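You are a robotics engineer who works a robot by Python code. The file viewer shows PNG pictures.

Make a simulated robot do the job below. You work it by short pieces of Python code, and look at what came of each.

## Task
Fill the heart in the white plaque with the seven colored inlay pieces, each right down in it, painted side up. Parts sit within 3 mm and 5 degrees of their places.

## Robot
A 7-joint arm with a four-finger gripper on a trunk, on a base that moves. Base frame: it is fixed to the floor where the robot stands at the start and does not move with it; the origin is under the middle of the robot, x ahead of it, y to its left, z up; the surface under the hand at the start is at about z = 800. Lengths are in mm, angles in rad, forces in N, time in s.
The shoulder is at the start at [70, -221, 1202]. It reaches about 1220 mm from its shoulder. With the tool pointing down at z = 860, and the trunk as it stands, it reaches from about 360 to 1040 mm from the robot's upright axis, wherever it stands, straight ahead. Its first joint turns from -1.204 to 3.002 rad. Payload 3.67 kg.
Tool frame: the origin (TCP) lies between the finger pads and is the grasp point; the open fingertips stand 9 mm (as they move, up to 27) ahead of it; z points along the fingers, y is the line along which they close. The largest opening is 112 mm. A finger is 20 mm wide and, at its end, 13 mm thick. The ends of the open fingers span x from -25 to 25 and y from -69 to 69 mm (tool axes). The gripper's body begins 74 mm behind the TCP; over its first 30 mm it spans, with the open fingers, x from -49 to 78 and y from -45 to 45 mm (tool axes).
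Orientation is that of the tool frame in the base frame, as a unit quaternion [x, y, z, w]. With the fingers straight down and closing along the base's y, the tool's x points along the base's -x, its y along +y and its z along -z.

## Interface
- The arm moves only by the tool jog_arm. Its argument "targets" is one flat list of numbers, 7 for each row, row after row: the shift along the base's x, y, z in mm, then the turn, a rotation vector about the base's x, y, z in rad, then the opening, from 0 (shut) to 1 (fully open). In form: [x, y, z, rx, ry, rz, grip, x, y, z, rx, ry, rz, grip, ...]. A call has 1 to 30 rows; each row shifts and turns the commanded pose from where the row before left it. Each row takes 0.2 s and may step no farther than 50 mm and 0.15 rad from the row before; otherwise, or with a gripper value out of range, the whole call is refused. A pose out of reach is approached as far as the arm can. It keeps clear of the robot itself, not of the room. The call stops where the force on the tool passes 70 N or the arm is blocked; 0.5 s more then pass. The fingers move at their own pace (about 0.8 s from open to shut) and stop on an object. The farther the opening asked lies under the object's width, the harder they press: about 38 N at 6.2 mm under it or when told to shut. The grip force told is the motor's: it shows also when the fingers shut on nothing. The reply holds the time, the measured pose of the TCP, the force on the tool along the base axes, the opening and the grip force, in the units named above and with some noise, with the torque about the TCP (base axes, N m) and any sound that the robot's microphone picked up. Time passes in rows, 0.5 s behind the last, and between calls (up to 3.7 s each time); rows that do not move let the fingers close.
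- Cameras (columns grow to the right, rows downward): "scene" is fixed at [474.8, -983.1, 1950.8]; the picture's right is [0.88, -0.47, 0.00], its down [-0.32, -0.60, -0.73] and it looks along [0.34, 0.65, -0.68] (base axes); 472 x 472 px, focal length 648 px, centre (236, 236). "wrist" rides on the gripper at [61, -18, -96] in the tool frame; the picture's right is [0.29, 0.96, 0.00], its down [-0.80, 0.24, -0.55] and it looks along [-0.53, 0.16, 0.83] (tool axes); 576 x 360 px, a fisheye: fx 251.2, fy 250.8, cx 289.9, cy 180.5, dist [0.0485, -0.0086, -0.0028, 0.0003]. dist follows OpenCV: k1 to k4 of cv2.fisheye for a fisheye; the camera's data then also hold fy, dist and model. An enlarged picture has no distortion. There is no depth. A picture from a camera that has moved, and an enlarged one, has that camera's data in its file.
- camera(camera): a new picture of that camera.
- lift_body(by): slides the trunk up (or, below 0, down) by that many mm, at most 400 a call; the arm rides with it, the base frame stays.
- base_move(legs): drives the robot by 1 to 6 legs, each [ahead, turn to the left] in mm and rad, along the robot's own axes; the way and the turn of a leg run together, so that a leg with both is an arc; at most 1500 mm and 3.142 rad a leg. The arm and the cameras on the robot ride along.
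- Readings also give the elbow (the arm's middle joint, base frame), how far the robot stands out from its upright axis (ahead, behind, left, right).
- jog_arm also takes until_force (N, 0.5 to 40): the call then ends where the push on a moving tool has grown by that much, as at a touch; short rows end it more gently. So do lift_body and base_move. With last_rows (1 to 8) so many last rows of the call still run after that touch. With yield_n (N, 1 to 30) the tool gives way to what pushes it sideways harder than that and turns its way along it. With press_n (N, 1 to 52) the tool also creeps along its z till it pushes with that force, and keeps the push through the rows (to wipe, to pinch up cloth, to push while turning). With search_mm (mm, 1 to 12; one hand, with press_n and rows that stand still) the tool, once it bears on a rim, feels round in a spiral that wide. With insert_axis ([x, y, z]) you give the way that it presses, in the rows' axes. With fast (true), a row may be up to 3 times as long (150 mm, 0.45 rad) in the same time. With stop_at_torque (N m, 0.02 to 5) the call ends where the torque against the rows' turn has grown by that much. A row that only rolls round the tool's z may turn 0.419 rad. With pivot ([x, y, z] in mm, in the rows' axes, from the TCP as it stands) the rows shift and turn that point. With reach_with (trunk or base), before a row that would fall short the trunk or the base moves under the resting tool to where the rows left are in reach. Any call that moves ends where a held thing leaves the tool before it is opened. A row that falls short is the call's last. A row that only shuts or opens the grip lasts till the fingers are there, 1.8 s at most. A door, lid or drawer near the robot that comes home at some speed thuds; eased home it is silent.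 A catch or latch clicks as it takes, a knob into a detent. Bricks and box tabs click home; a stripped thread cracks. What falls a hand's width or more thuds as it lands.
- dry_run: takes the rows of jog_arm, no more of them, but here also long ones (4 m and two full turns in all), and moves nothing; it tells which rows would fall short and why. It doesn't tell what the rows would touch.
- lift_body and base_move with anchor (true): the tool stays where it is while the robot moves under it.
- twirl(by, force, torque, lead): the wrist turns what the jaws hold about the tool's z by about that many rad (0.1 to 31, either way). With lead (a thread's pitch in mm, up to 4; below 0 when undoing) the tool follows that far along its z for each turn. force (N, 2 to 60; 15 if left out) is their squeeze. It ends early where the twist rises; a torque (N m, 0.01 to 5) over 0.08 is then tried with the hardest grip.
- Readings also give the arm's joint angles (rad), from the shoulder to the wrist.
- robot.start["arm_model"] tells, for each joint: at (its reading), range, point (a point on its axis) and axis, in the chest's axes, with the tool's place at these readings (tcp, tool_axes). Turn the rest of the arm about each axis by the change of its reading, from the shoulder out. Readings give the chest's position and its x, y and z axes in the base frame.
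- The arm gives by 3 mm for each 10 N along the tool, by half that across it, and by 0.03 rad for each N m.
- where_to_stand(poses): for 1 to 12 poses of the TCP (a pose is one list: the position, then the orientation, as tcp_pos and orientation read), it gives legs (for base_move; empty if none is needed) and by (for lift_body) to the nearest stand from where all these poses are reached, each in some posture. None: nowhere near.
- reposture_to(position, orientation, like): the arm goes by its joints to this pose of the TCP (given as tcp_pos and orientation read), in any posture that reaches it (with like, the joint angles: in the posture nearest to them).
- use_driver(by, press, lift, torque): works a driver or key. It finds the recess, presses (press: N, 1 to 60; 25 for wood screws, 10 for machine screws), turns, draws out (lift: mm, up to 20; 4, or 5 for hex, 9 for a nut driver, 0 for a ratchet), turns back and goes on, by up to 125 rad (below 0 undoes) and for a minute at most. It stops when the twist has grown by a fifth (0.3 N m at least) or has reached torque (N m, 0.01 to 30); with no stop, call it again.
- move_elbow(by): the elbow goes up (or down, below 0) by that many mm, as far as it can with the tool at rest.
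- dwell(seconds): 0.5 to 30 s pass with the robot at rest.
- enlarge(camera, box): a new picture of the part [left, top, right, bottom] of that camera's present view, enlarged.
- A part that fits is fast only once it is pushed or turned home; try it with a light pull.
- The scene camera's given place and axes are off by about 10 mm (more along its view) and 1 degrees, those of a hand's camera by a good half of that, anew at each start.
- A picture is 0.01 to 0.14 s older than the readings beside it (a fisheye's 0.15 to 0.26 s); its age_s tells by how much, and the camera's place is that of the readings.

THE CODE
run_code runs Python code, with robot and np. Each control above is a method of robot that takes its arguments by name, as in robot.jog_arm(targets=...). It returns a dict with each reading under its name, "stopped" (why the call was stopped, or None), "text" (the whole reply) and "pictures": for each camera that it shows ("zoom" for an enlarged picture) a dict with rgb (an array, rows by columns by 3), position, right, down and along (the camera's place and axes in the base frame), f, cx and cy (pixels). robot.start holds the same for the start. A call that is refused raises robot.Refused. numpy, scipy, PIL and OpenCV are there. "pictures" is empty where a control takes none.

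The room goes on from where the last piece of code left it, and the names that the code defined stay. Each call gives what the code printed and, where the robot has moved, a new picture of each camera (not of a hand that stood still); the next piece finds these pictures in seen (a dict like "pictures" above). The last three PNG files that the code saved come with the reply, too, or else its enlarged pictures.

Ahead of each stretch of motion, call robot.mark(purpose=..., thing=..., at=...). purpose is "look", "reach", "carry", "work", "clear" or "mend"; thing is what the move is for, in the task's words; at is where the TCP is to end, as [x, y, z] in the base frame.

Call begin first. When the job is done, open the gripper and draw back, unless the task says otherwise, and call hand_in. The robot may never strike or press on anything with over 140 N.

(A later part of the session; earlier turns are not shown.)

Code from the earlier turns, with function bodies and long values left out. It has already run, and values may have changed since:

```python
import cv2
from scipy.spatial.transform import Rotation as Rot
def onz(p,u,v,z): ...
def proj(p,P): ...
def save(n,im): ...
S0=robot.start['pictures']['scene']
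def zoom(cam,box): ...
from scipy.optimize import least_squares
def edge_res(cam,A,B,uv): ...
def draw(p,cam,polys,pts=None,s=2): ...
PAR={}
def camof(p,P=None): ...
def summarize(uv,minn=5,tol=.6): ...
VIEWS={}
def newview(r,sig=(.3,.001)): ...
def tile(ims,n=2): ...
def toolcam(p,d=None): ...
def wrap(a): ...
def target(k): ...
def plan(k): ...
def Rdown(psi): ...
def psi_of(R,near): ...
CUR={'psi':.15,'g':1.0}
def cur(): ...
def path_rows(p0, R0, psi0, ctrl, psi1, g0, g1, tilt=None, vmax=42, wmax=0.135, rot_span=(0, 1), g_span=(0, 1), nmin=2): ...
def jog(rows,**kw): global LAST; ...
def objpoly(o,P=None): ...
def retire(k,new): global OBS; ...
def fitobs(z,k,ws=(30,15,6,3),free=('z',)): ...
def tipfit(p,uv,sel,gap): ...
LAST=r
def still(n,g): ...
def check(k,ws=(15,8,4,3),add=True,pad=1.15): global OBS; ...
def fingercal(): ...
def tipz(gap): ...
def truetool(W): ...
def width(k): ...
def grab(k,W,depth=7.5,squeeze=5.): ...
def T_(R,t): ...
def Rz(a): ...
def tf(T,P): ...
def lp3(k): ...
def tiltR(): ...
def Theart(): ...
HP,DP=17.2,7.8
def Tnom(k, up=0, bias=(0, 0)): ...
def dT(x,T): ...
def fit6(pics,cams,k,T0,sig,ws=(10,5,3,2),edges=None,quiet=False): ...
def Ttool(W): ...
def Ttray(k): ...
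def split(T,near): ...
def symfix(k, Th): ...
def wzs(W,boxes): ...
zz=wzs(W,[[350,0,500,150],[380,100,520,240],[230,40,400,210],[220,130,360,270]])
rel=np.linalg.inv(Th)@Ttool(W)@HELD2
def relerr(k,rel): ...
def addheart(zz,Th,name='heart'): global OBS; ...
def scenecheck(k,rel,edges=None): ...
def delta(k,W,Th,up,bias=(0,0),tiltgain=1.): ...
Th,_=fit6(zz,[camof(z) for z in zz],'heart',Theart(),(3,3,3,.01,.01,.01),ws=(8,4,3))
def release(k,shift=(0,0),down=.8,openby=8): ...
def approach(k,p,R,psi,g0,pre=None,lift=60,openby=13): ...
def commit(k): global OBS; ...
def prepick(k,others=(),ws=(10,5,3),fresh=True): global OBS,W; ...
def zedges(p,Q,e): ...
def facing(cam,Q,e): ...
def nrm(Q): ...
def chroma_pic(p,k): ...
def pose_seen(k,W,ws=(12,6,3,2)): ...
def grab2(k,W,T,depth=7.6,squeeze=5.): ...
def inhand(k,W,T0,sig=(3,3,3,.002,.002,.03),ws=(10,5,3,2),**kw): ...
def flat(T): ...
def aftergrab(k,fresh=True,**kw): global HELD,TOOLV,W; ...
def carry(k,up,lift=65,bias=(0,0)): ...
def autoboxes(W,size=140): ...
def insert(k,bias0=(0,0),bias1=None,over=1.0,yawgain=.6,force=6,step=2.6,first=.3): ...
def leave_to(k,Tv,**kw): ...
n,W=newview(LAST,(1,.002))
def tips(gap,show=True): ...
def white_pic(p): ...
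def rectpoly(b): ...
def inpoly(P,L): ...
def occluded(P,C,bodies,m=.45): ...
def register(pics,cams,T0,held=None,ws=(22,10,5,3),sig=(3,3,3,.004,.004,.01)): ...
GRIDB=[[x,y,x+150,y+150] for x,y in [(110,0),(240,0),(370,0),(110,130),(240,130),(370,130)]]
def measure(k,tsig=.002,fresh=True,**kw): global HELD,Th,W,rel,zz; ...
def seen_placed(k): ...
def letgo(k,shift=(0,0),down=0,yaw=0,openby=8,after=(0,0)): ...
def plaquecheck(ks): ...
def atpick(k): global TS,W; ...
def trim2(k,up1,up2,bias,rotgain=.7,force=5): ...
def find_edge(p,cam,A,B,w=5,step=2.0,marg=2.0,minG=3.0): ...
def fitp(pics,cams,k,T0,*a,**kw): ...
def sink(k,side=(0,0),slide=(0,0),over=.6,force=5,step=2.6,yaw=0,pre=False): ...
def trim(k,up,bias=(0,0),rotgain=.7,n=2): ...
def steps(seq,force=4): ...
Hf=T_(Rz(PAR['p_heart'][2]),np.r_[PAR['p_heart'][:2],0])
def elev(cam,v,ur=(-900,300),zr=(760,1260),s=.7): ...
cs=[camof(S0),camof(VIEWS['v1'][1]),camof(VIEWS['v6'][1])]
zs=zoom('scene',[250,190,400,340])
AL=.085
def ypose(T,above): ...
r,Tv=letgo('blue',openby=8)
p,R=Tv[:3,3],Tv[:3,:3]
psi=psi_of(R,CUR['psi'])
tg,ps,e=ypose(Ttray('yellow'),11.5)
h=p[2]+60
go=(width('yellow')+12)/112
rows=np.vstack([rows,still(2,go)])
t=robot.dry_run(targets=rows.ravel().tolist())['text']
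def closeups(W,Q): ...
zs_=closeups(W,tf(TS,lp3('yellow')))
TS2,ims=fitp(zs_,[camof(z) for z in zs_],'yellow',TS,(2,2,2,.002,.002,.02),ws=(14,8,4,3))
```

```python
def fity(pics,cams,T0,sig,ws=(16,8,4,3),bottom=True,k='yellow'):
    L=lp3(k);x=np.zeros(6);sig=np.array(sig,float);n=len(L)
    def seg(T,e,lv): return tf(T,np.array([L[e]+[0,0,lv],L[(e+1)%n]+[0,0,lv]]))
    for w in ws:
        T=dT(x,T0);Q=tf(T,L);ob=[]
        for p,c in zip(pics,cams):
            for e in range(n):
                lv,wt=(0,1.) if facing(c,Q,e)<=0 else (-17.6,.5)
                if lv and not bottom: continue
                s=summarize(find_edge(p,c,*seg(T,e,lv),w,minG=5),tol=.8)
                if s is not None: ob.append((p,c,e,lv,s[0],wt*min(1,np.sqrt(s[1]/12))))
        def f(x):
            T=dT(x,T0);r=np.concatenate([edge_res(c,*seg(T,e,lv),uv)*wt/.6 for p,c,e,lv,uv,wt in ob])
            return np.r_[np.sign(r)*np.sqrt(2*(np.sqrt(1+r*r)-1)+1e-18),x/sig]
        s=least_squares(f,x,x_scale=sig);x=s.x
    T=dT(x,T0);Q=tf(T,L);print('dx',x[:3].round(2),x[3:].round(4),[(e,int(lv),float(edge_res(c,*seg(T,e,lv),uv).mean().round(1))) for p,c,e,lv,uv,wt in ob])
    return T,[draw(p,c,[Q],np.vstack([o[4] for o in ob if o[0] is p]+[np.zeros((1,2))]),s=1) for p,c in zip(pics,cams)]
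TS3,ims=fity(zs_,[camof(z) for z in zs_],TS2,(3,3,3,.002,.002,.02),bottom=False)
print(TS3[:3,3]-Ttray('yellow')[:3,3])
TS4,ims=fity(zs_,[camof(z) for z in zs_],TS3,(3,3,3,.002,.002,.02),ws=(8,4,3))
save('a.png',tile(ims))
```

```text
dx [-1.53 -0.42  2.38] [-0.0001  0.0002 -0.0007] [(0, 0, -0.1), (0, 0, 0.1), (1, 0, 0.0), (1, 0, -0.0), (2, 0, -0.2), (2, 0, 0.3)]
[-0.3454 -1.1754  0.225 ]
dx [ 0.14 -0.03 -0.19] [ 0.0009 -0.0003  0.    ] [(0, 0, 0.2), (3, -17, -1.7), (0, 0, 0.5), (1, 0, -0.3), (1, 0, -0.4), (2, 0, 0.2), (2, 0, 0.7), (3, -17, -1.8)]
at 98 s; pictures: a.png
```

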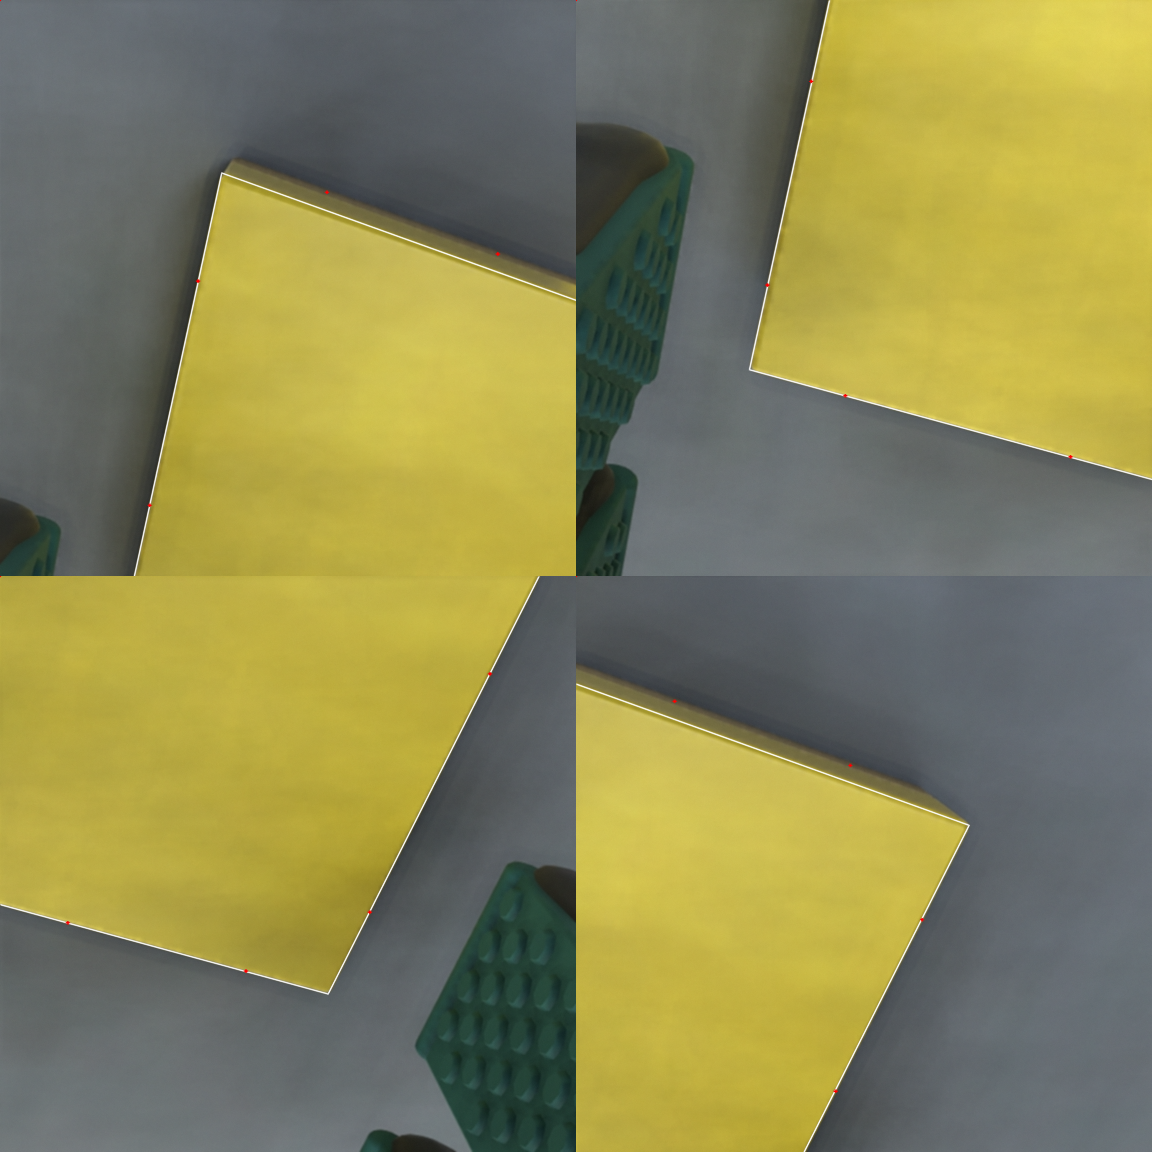

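```python
p,R,psi=truetool(W);tg,ps,e=ypose(TS4,-7.3);print(p,tg,psi,ps)
rows=path_rows(p,R,psi,[np.r_[tg[:2],p[2]-5],tg],ps,CUR['g'],CUR['g'],tilt=e,vmax=10,nmin=3,rot_span=(0,.7));print(rows.round(3))
robot.mark(purpose='reach',thing='yellow inlay piece',at=tg.tolist())
r=jog(np.vstack([rows,still(1,CUR['g']),still(3,(width('yellow')-5.5)/112)]))
n,W=newview(LAST,(1,.002))
T0=np.linalg.inv(Ttool(W))@Ttray('yellow')
zs_=closeups(W,objpoly('yellow'));cams=[toolcam(z) for z in zs_]
H,ims=fity(zs_,cams,T0,(3,3,3,.003,.003,.03),ws=(34,16,8,4,3),bottom=False)
H,ims=fity(zs_,cams,H,(3,3,3,.002,.002,.03),ws=(8,4,3))
print(H[:3,3],H[:3,2]);TOOLV=Ttray('yellow')@np.linalg.inv(H);HELD=symfix('yellow',H)
print('pad corners in the piece frame',tf(np.linalg.inv(H),np.array([[x,27.6,tipz(55.4)] for x in (25,5,-5,-25)])).round(1))
save('a.png',tile(ims))
```

```text
[852.8138 184.887  863.9995] [853.9009 185.8399 845.5492] -0.36982747332015253 -0.37383356997102735
[[ 0.408  0.358 -2.47  -0.001 -0.    -0.001  0.6  ]
 [ 0.511  0.448 -6.709 -0.003 -0.001 -0.002  0.6  ]
 [ 0.158  0.138 -6.742 -0.002 -0.    -0.001  0.6  ]
 [ 0.01   0.009 -2.53   0.     0.     0.     0.6  ]]
t 100.2 tcp [856.0, 188.7, 844.1] cam-tcp [855.64 190.14 845.76] psi -0.3681 lean [-0.0365 -0.0804] F [0.2, 0.0, 0.5] T [-0.01, 0.02, -0.02] gap 55.4 28.5 stop None j7 -0.995
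['mean force: [-0.37, 0.16, 0.45]', "joints allow a turn about the tool's z of: [4.014, -1.92]"]
dx [ 0.96  2.88 -0.24] [ 0.0006  0.0008 -0.0027] [(0, 0, 0.0), (0, 0, -0.1), (1, 0, 0.0), (1, 0, -0.0), (2, 0, -0.0), (2, 0, -0.0)]
dx [-0.06  0.01  0.07] [-0.0004  0.0005  0.0001] [(0, 0, 0.2), (3, -17, -0.2), (0, 0, 0.1), (1, 0, -0.1), (1, 0, -0.2), (2, 0, 0.2), (2, 0, 0.1), (3, -17, -1.1)]
[29.6744 -0.306  17.1028] [-0.0893 -0.0046 -0.996 ]
pad corners in the piece frame [[ 5.4 27.9 -8.1]
 [25.3 27.9 -6.3]
 [35.3 27.9 -5.5]
 [55.2 27.9 -3.7]]
at 100 s; pictures: scene, wrist, a.png
```

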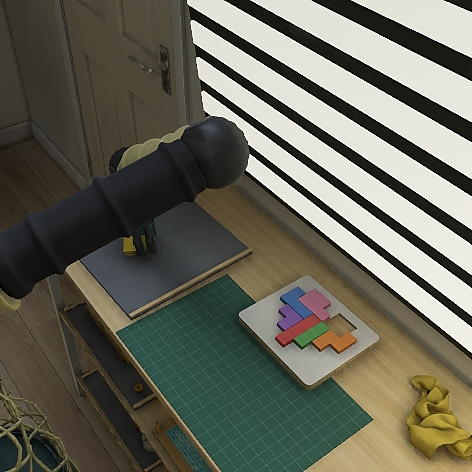

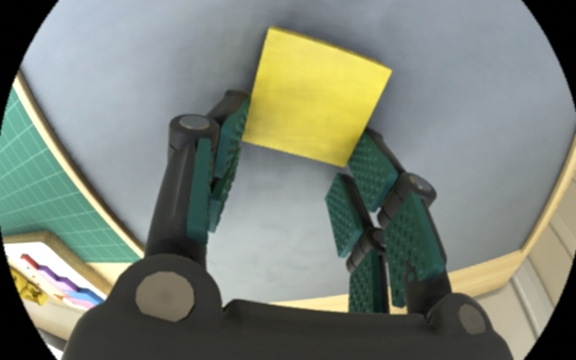

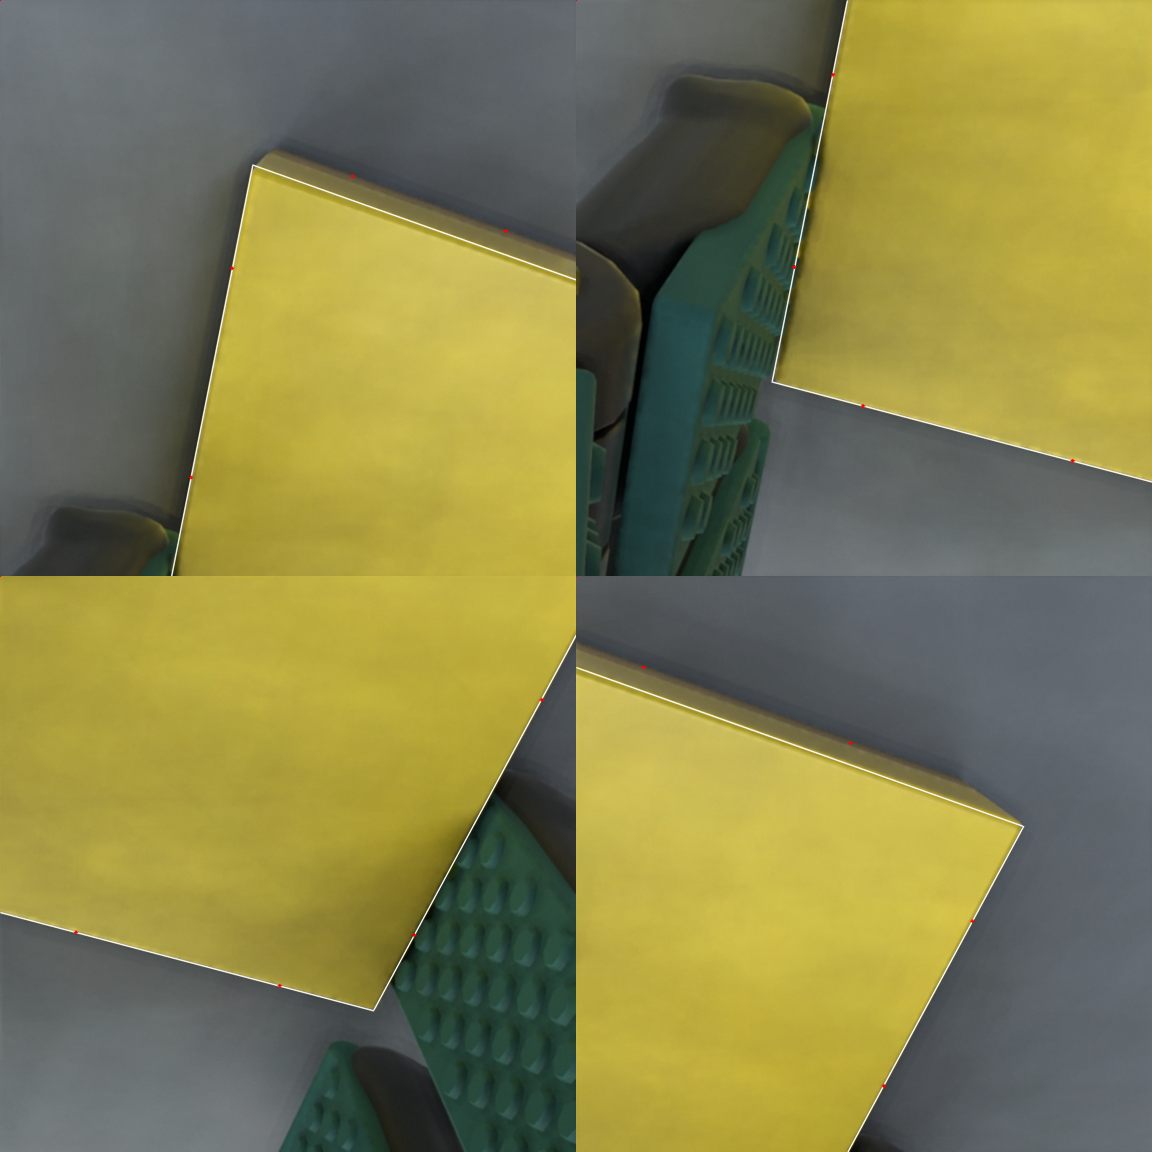

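```python
def measurey(fresh=True):
    global HELD,W,Th,rel,zz
    if fresh: n,W=newview(LAST,(1,.002))
    zs_=closeups(W,tf(Ttool(W)@HELD,lp3('yellow')))
    H,im0=fity(zs_,[toolcam(z) for z in zs_],HELD,(.5,.5,.2,.001,.001,.02),ws=(6,3),bottom=False)
    moved=np.abs(H[:3,3]-HELD[:3,3]).max();print('in hand',H[:3,3].round(2))
    HELD=H
    zz=wzs(W,GRIDB)
    Th,ims=register(zz,[camof(z) for z in zz],Theart(),held=('yellow',Ttool(W)@HELD))
    rel=np.linalg.inv(Th)@Ttool(W)@HELD;relerr('yellow',rel)
    save('a.png',tile(ims,3));save('b.png',tile(im0))
r=carry('yellow',HP+5.5,bias=(0,0),lift=60)
measurey()
```

```text
17 rows; to [1167.49 -253.74  872.37] 0.1631 [ 0.0074 -0.0752 -0.0002]
[[ 25.95 -36.66  -1.9    0.     0.     0.05]
 [ 25.81 -36.46  -4.8    0.     0.     0.03]
 [ 15.71 -22.19 -15.05   0.     0.     0.  ]
 [  0.48  -0.67 -12.2    0.     0.     0.  ]]
t 103.7 tcp [1166.9, -253.8, 872.6] cam-tcp [1167.53 -252.38  872.41] psi 0.1621 lean [ 0.0127 -0.0745] F [1.0, 0.2, -1.1] T [0.01, -0.07, 0.0] gap 55.4 28.6 stop None j7 -2.644
['mean force: [0.09, 0.31, -0.66]', "joints allow a turn about the tool's z of: [6.109, -0.349]"]
dx [ 0.02  0.06 -0.  ] [-0.0001  0.0002 -0.0029] [(3, 0, 0.0), (1, 0, 0.3), (1, 0, -0.7), (2, 0, -0.1), (2, 0, 0.1), (3, 0, -0.1)]
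in hand [29.69 -0.24 17.1 ]
plaque dx [-1.01  0.88 -0.87] [-0.0017 -0.0003  0.0005] sd [0.08 0.08 0.07] [0.0008 0.0015 0.0012] med/max 0.04 0.2 edges 8
yellow off its place (u,v,up) [-0.41  1.07 23.54] turn [0.     0.007  0.0018]
at 104 s; pictures: scene, wrist, a.png, b.png
```

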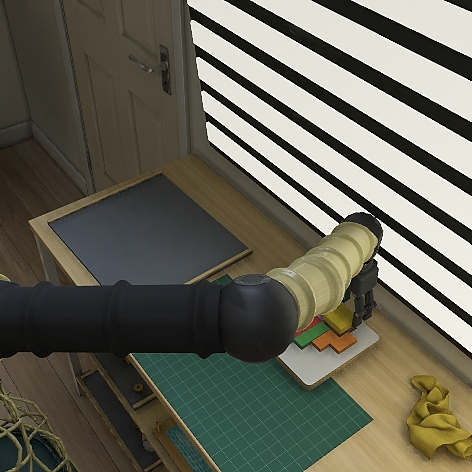

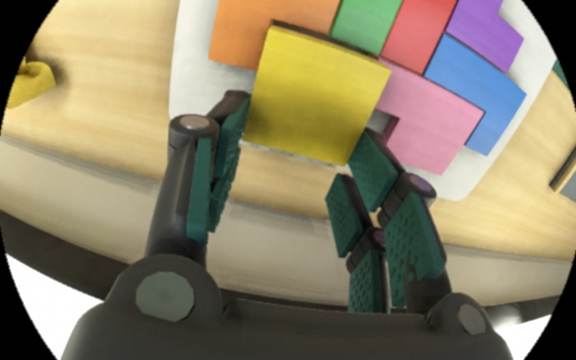

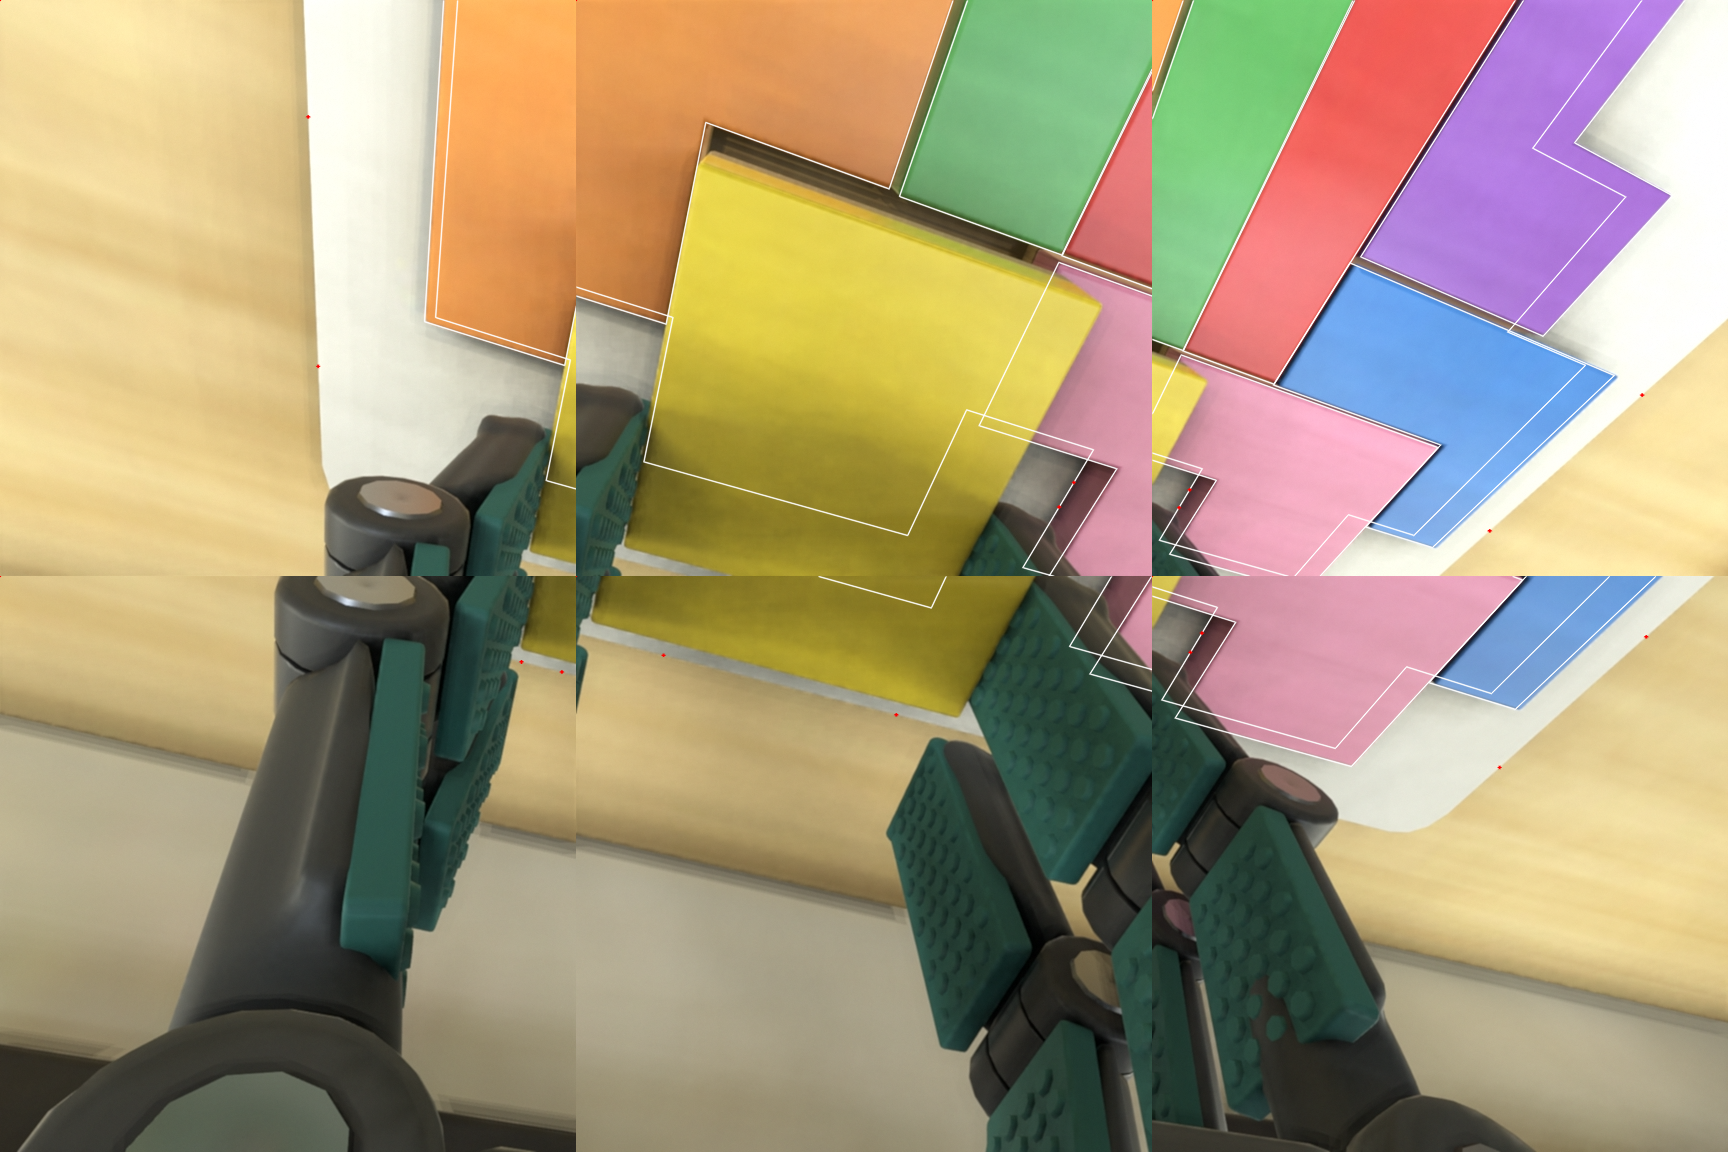

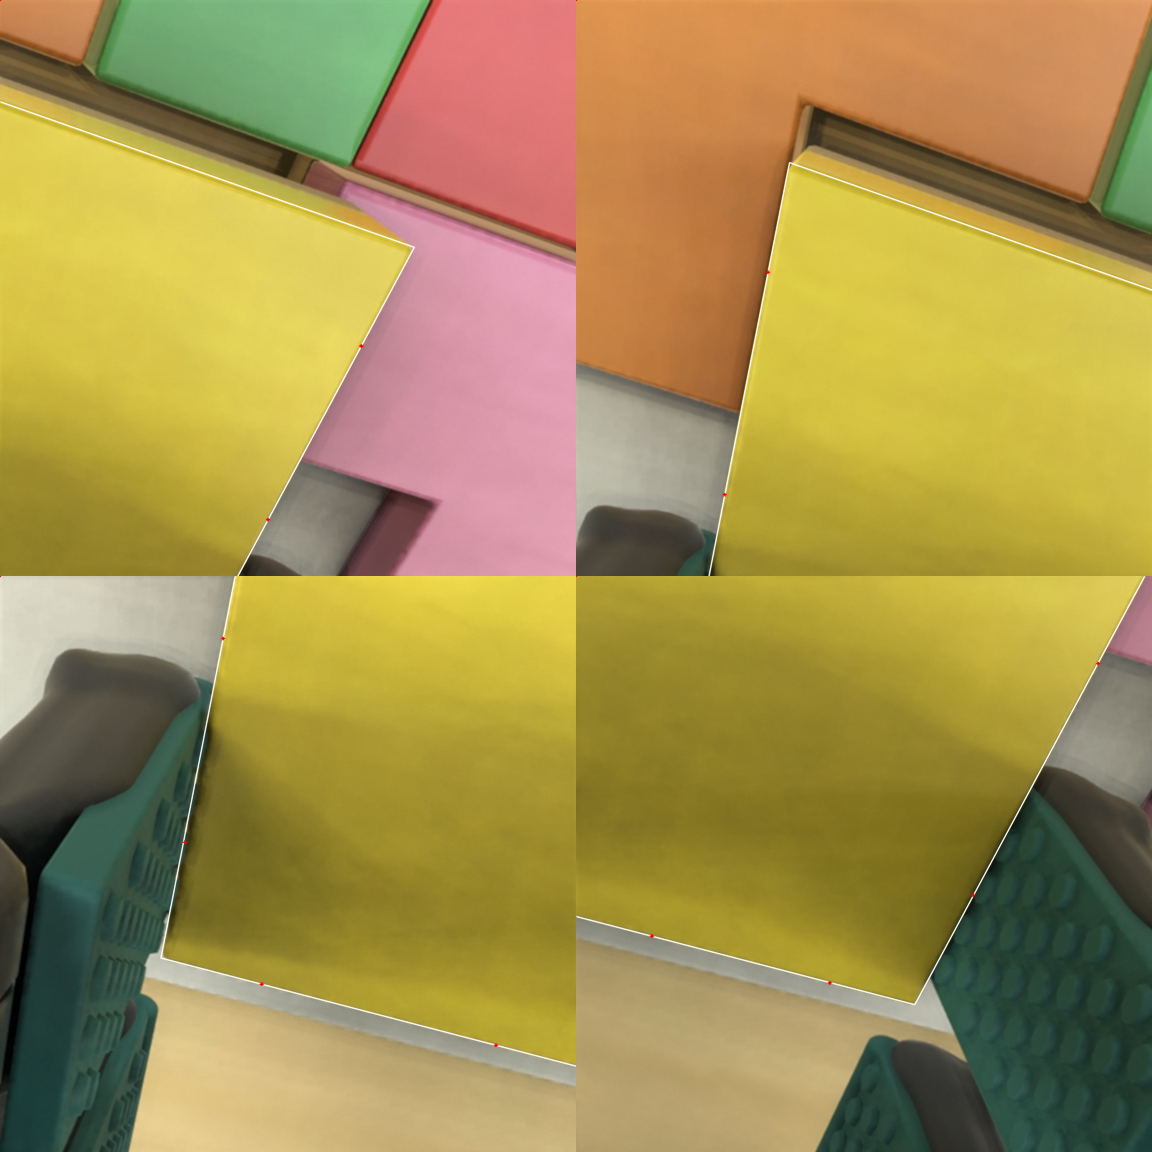

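```python
r=trim('yellow',HP+2.2,(.15,.9),rotgain=.5);measurey()
```

```text
trim [-0.148 -0.513 -4.138 -0.003 -0.001 -0.001]
t 104.6 tcp [1167.0, -253.8, 866.9] cam-tcp [1167.75 -252.79  867.62] psi 0.1586 lean [ 0.0064 -0.0713] F [-0.4, -0.6, -0.3] T [-0.01, -0.02, 0.0] gap 55.4 28.5 stop None j7 -2.642
['mean force: [0.16, 0.23, -0.37]', "joints allow a turn about the tool's z of: [6.109, -0.349]"]
dx [ 0.05 -0.02 -0.09] [-0.0002  0.0002 -0.001 ] [(3, 0, 0.2), (1, 0, 1.4), (1, 0, -0.8), (2, 0, -0.1), (2, 0, 0.1), (3, 0, -0.2)]
in hand [29.74 -0.26 17.01]
plaque dx [ 0.53  0.61 -0.39] [-0.0007 -0.002  -0.0026] sd [0.08 0.07 0.07] [0.0008 0.0014 0.0009] med/max 0.03 0.4 edges 8
yellow off its place (u,v,up) [-0.64 -0.15 18.41] turn [-0.0063  0.001   0.002 ]
at 105 s; pictures: scene, wrist, a.png, b.png
```

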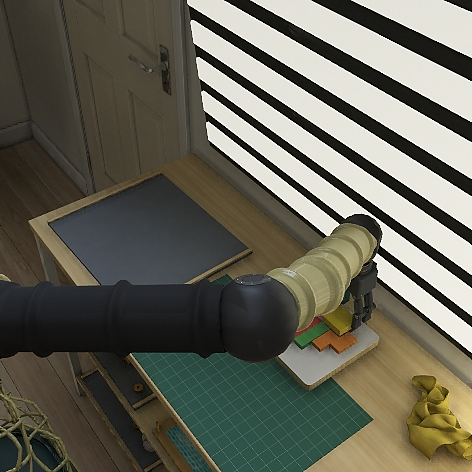

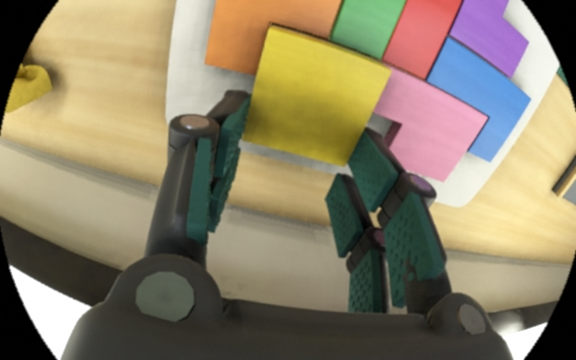

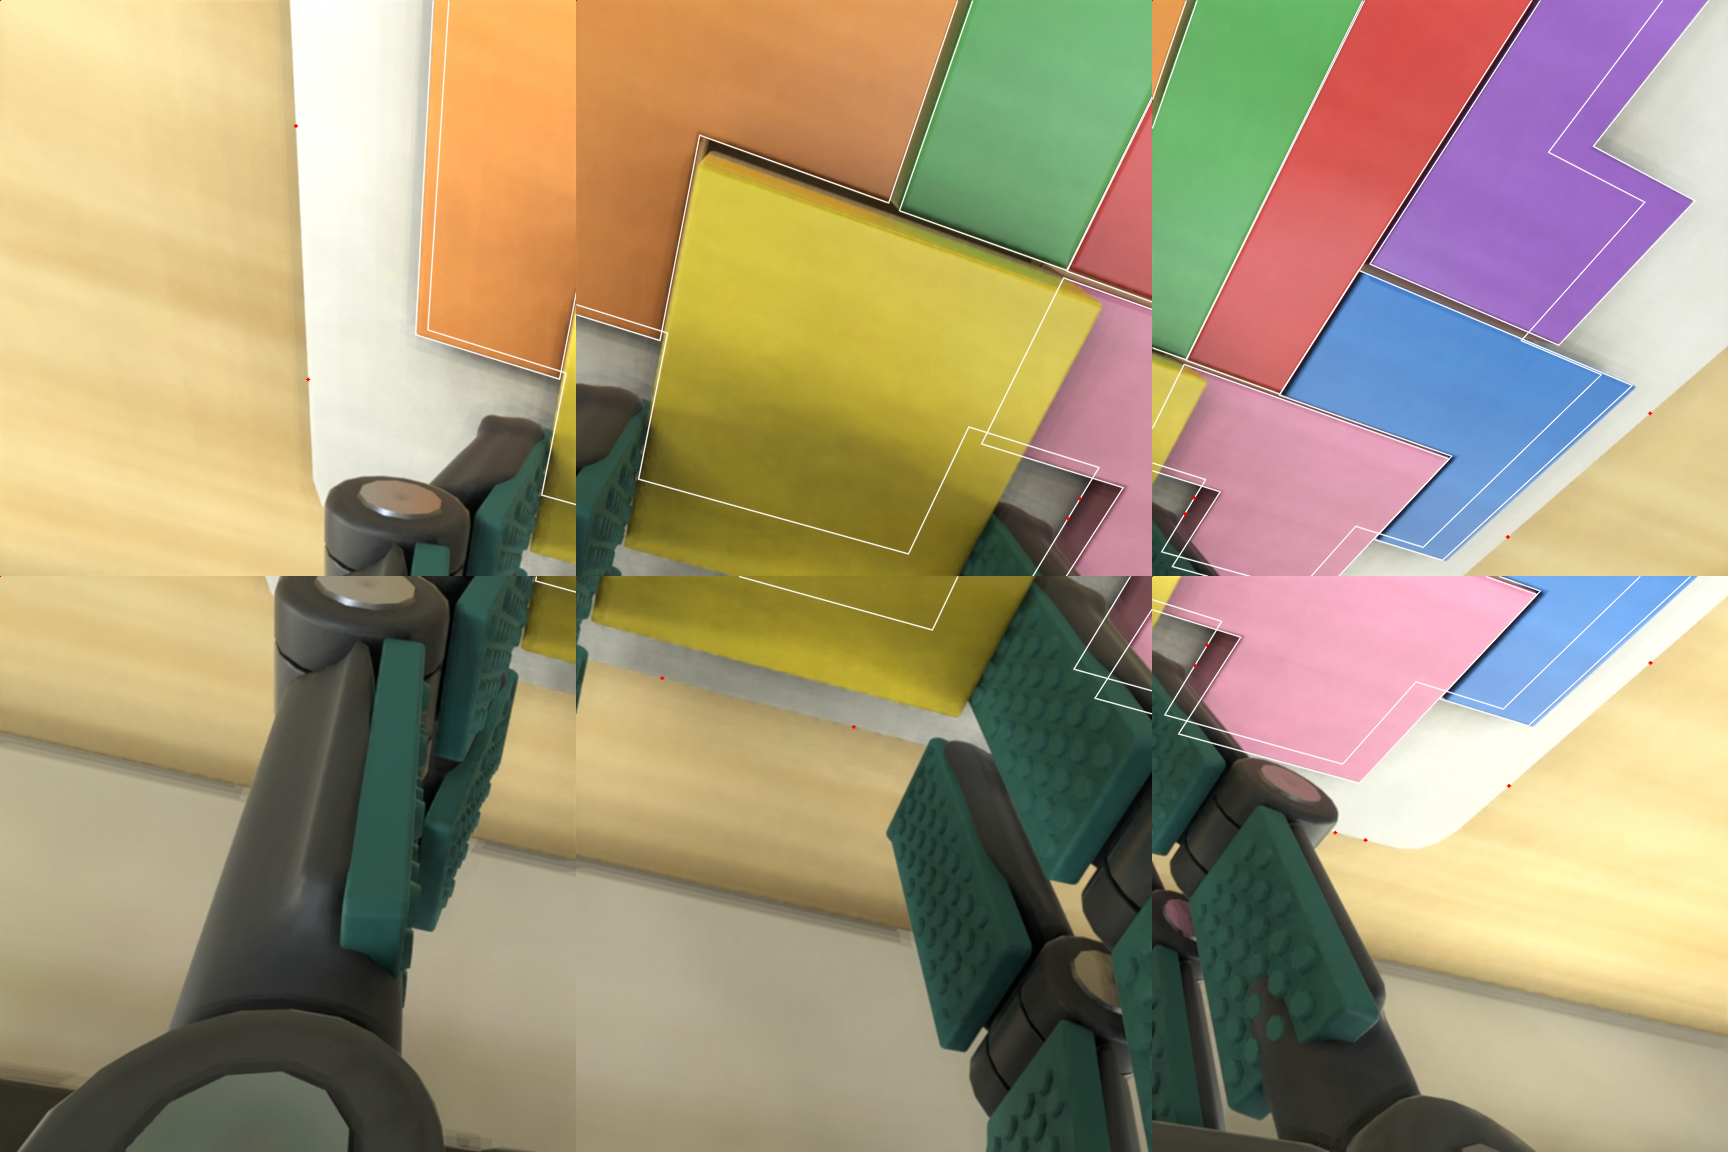

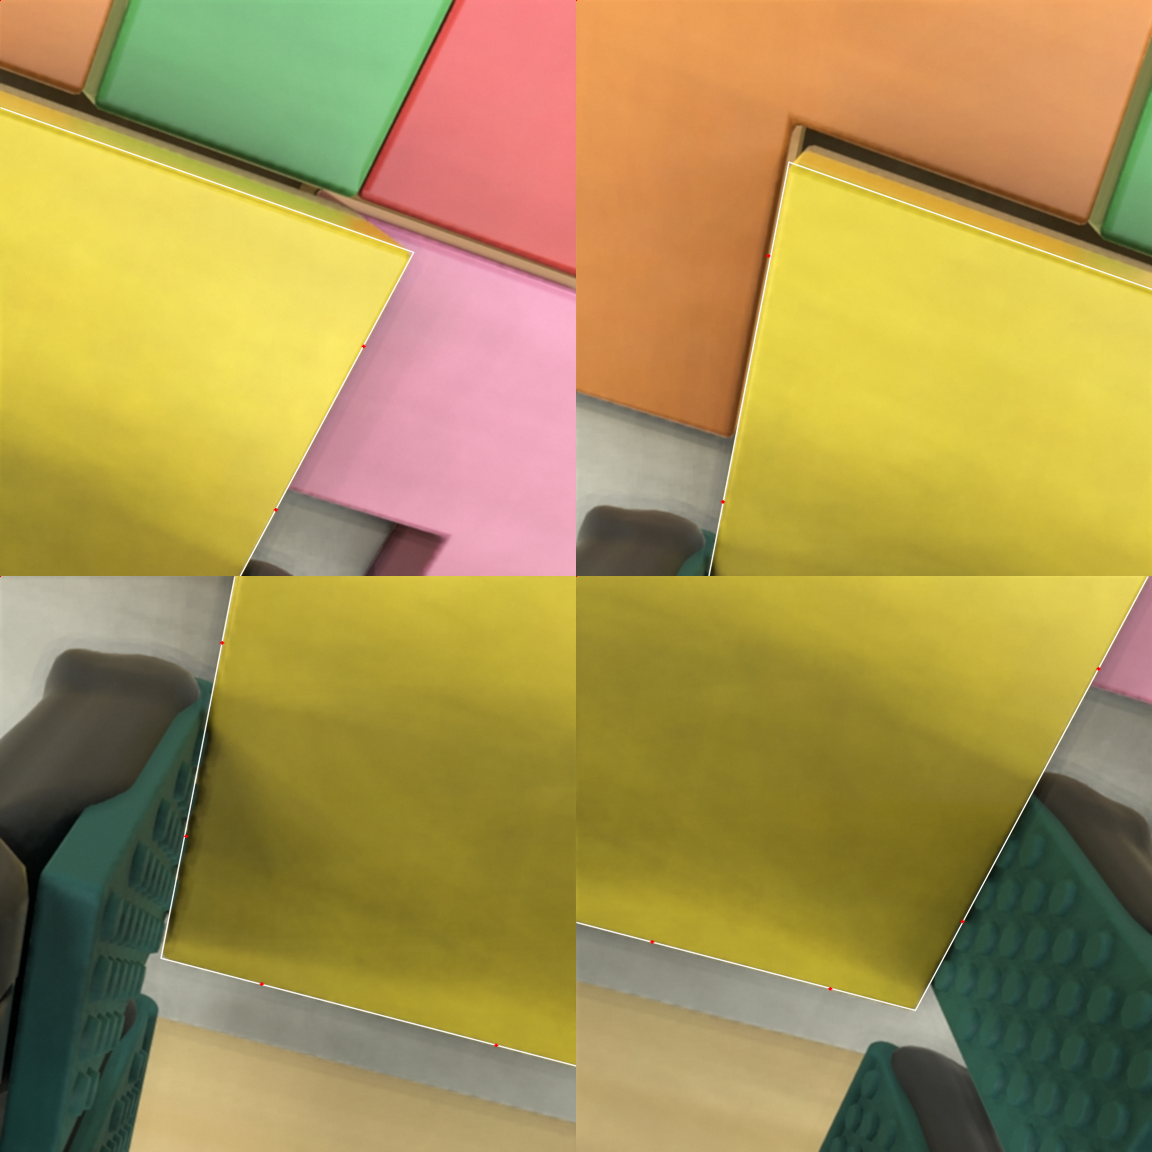

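```python
r=steps([(.55,.25,0),(0,0,-1.2),(0,0,-2.4),(0,0,-2.6),(0,0,-2.2)]);measurey()
```

```text
t 106.2 tcp [1166.7, -254.2, 859.7] cam-tcp [1166.68 -254.74  859.04] psi 0.1606 lean [ 0.0087 -0.069 ] F [-0.3, 0.9, 0.0] T [-0.02, -0.02, 0.0] gap 55.4 28.4 stop None j7 -2.644
['mean force: [0.15, -0.15, -0.47]', "joints allow a turn about the tool's z of: [6.109, -0.349]"]
dx [-0.05  0.01  0.04] [0.     0.0002 0.0011] [(3, 0, 0.2), (1, 0, 0.2), (1, 0, -0.8), (2, 0, 0.0), (2, 0, -0.0), (3, 0, -0.7)]
in hand [29.69 -0.25 17.06]
plaque dx [-1.38  0.46 -0.67] [-0.0001 -0.0007 -0.0013] sd [0.08 0.07 0.07] [0.0007 0.0014 0.0009] med/max 0.1 0.3 edges 8
yellow off its place (u,v,up) [ 1.3   0.44 10.21] turn [-0.0072  0.0028  0.0018]
at 106 s; pictures: scene, wrist, a.png, b.png
```

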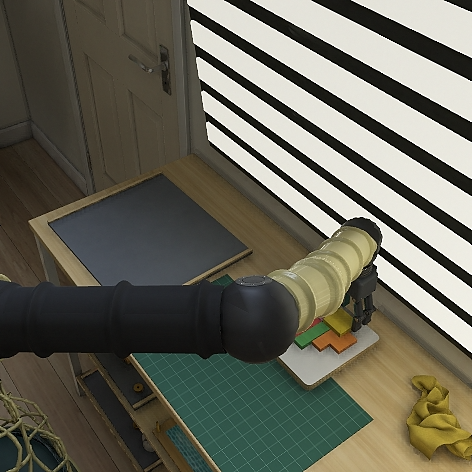

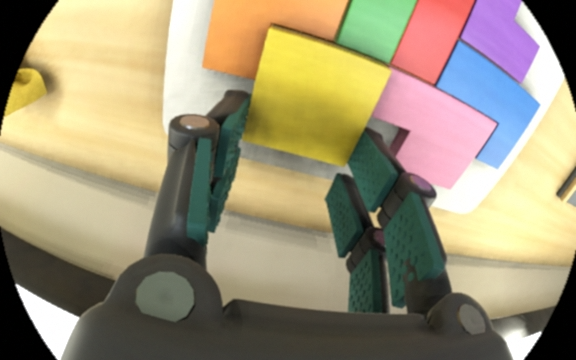

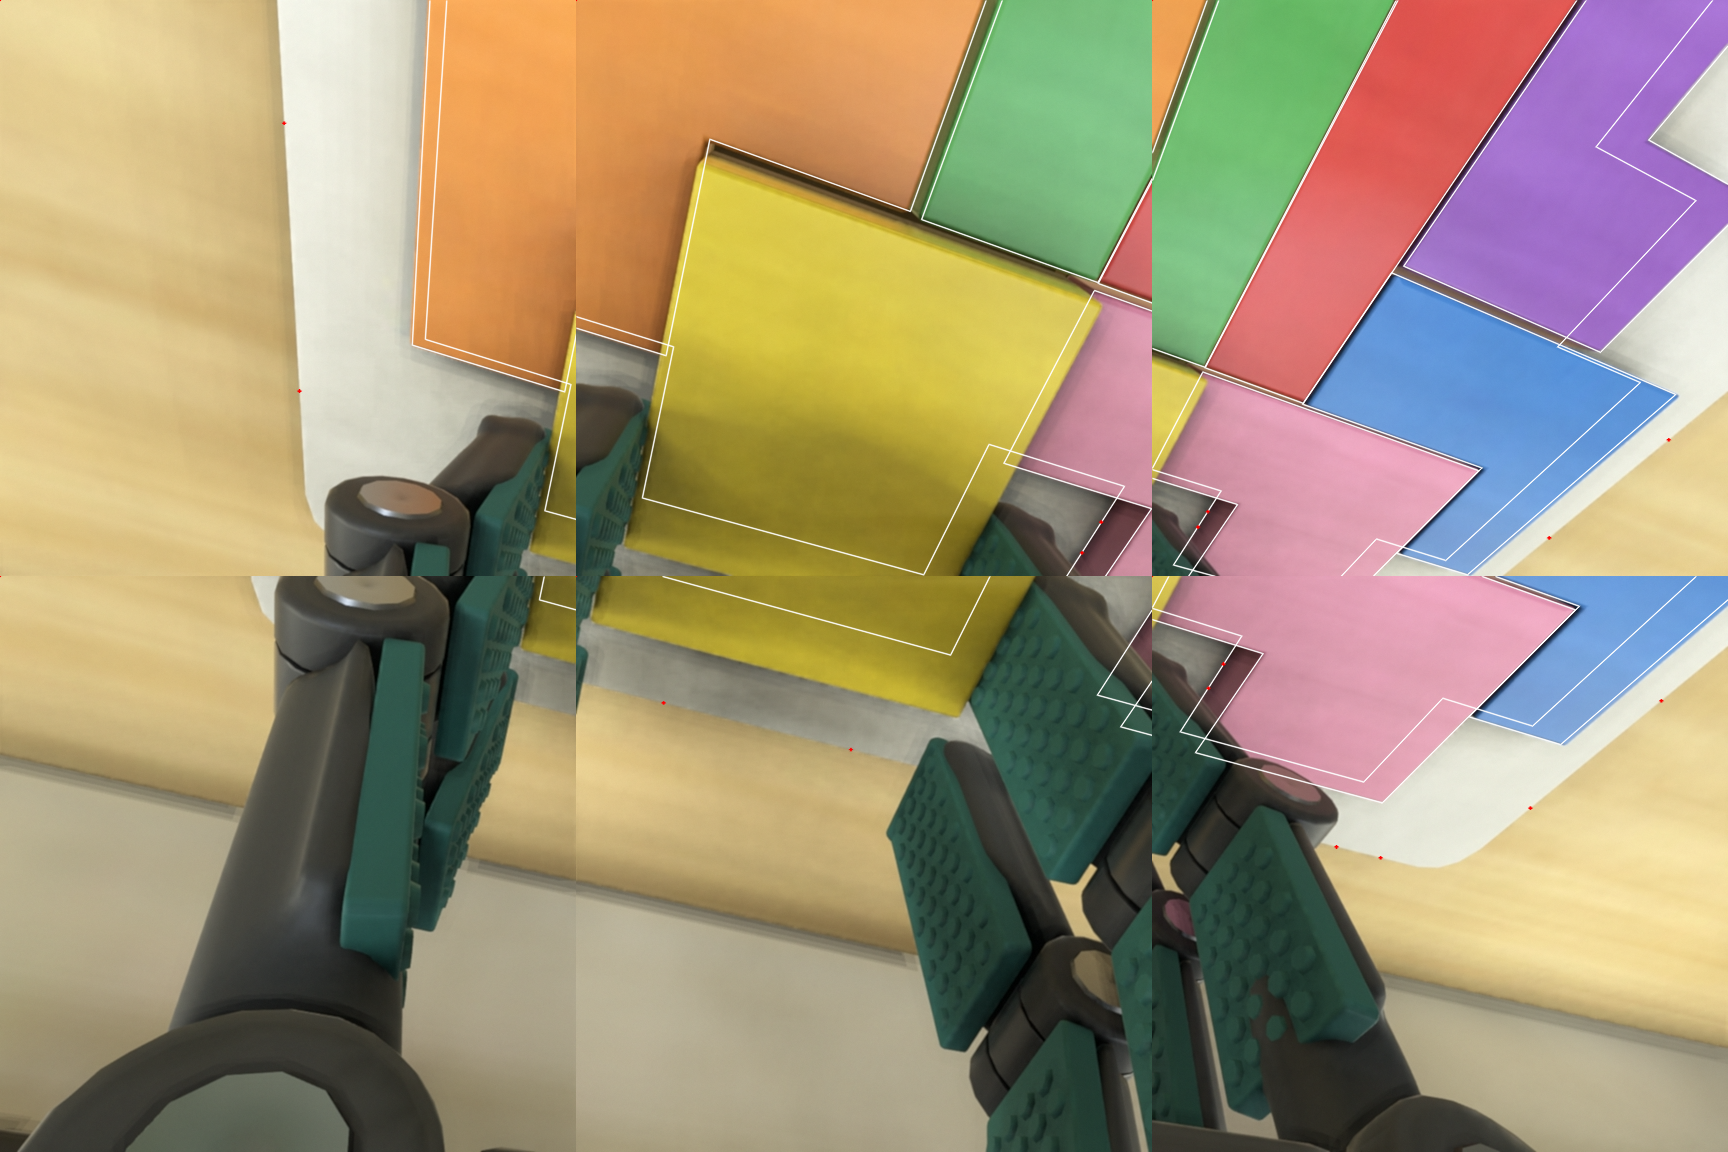

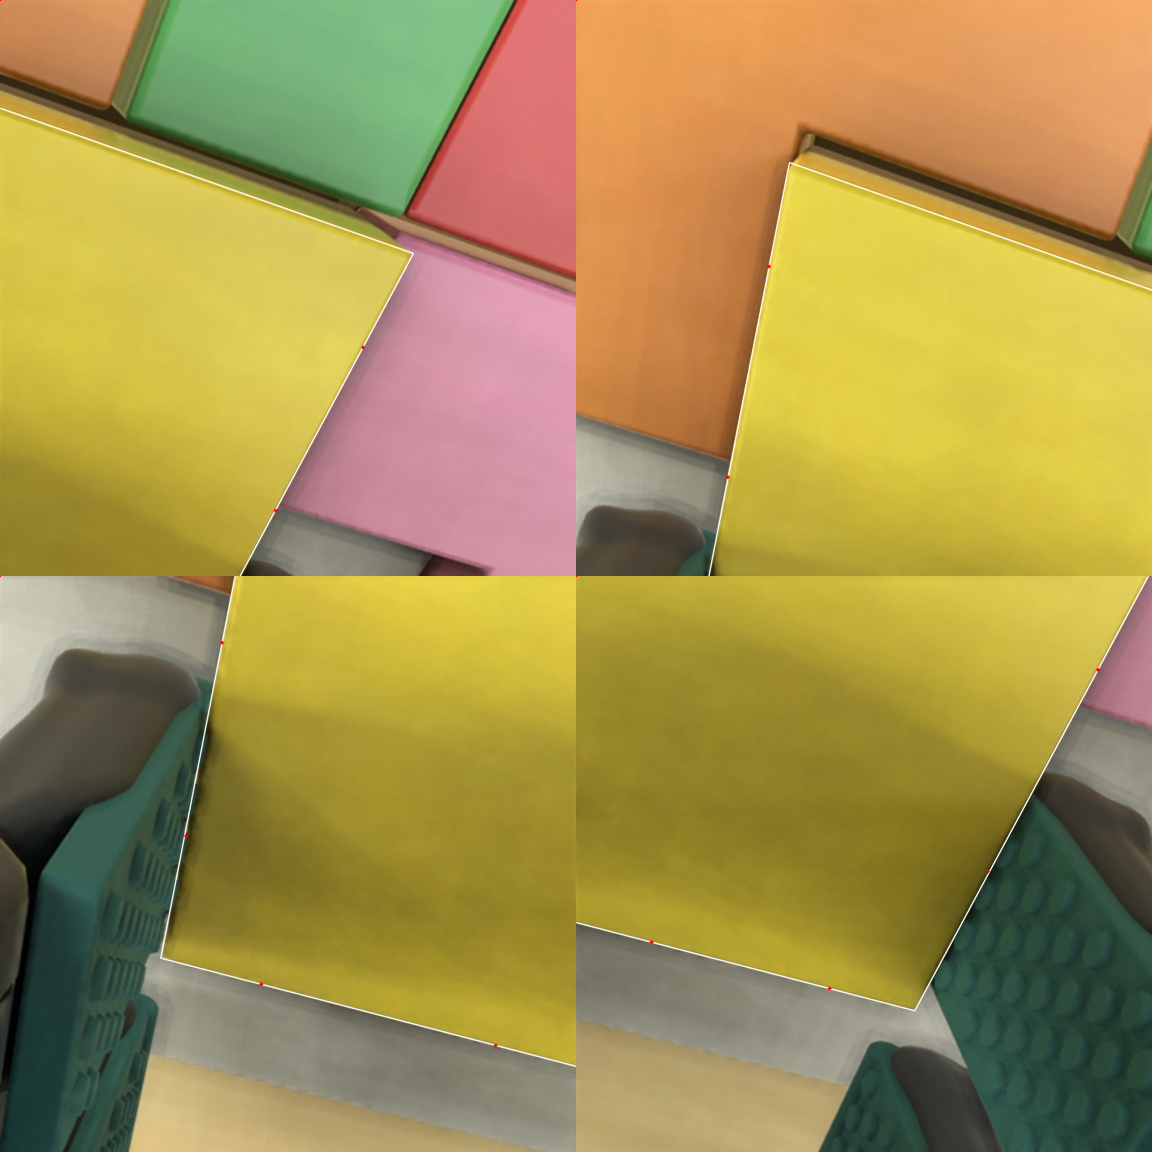

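```python
r=steps([(-.45,-.2,-.4),(-.4,-.15,-.4)]);measurey()
```

```text
t 107.2 tcp [1167.0, -255.2, 857.3] cam-tcp [1167.18 -253.61  857.12] psi 0.1598 lean [ 0.0064 -0.0698] F [-0.4, -0.6, -0.5] T [0.0, -0.03, -0.03] gap 55.4 28.0 stop None j7 -2.642
['mean force: [0.15, -0.1, -0.45]', "joints allow a turn about the tool's z of: [6.109, -0.349]"]
dx [-0.01  0.    0.  ] [-0.      0.0002 -0.0001] [(3, 0, 0.1), (1, 0, 0.2), (1, 0, -0.6), (2, 0, 0.1), (2, 0, -0.1), (3, 0, -0.3)]
in hand [29.68 -0.24 17.06]
plaque dx [ 0.    0.71 -1.46] [-0.0021 -0.0008 -0.002 ] sd [0.08 0.07 0.07] [0.0007 0.0014 0.0009] med/max 0.08 0.4 edges 8
yellow off its place (u,v,up) [ 0.31 -0.23  8.99] turn [-0.0067  0.0025  0.0017]
at 107 s; pictures: scene, wrist, a.png, b.png
```

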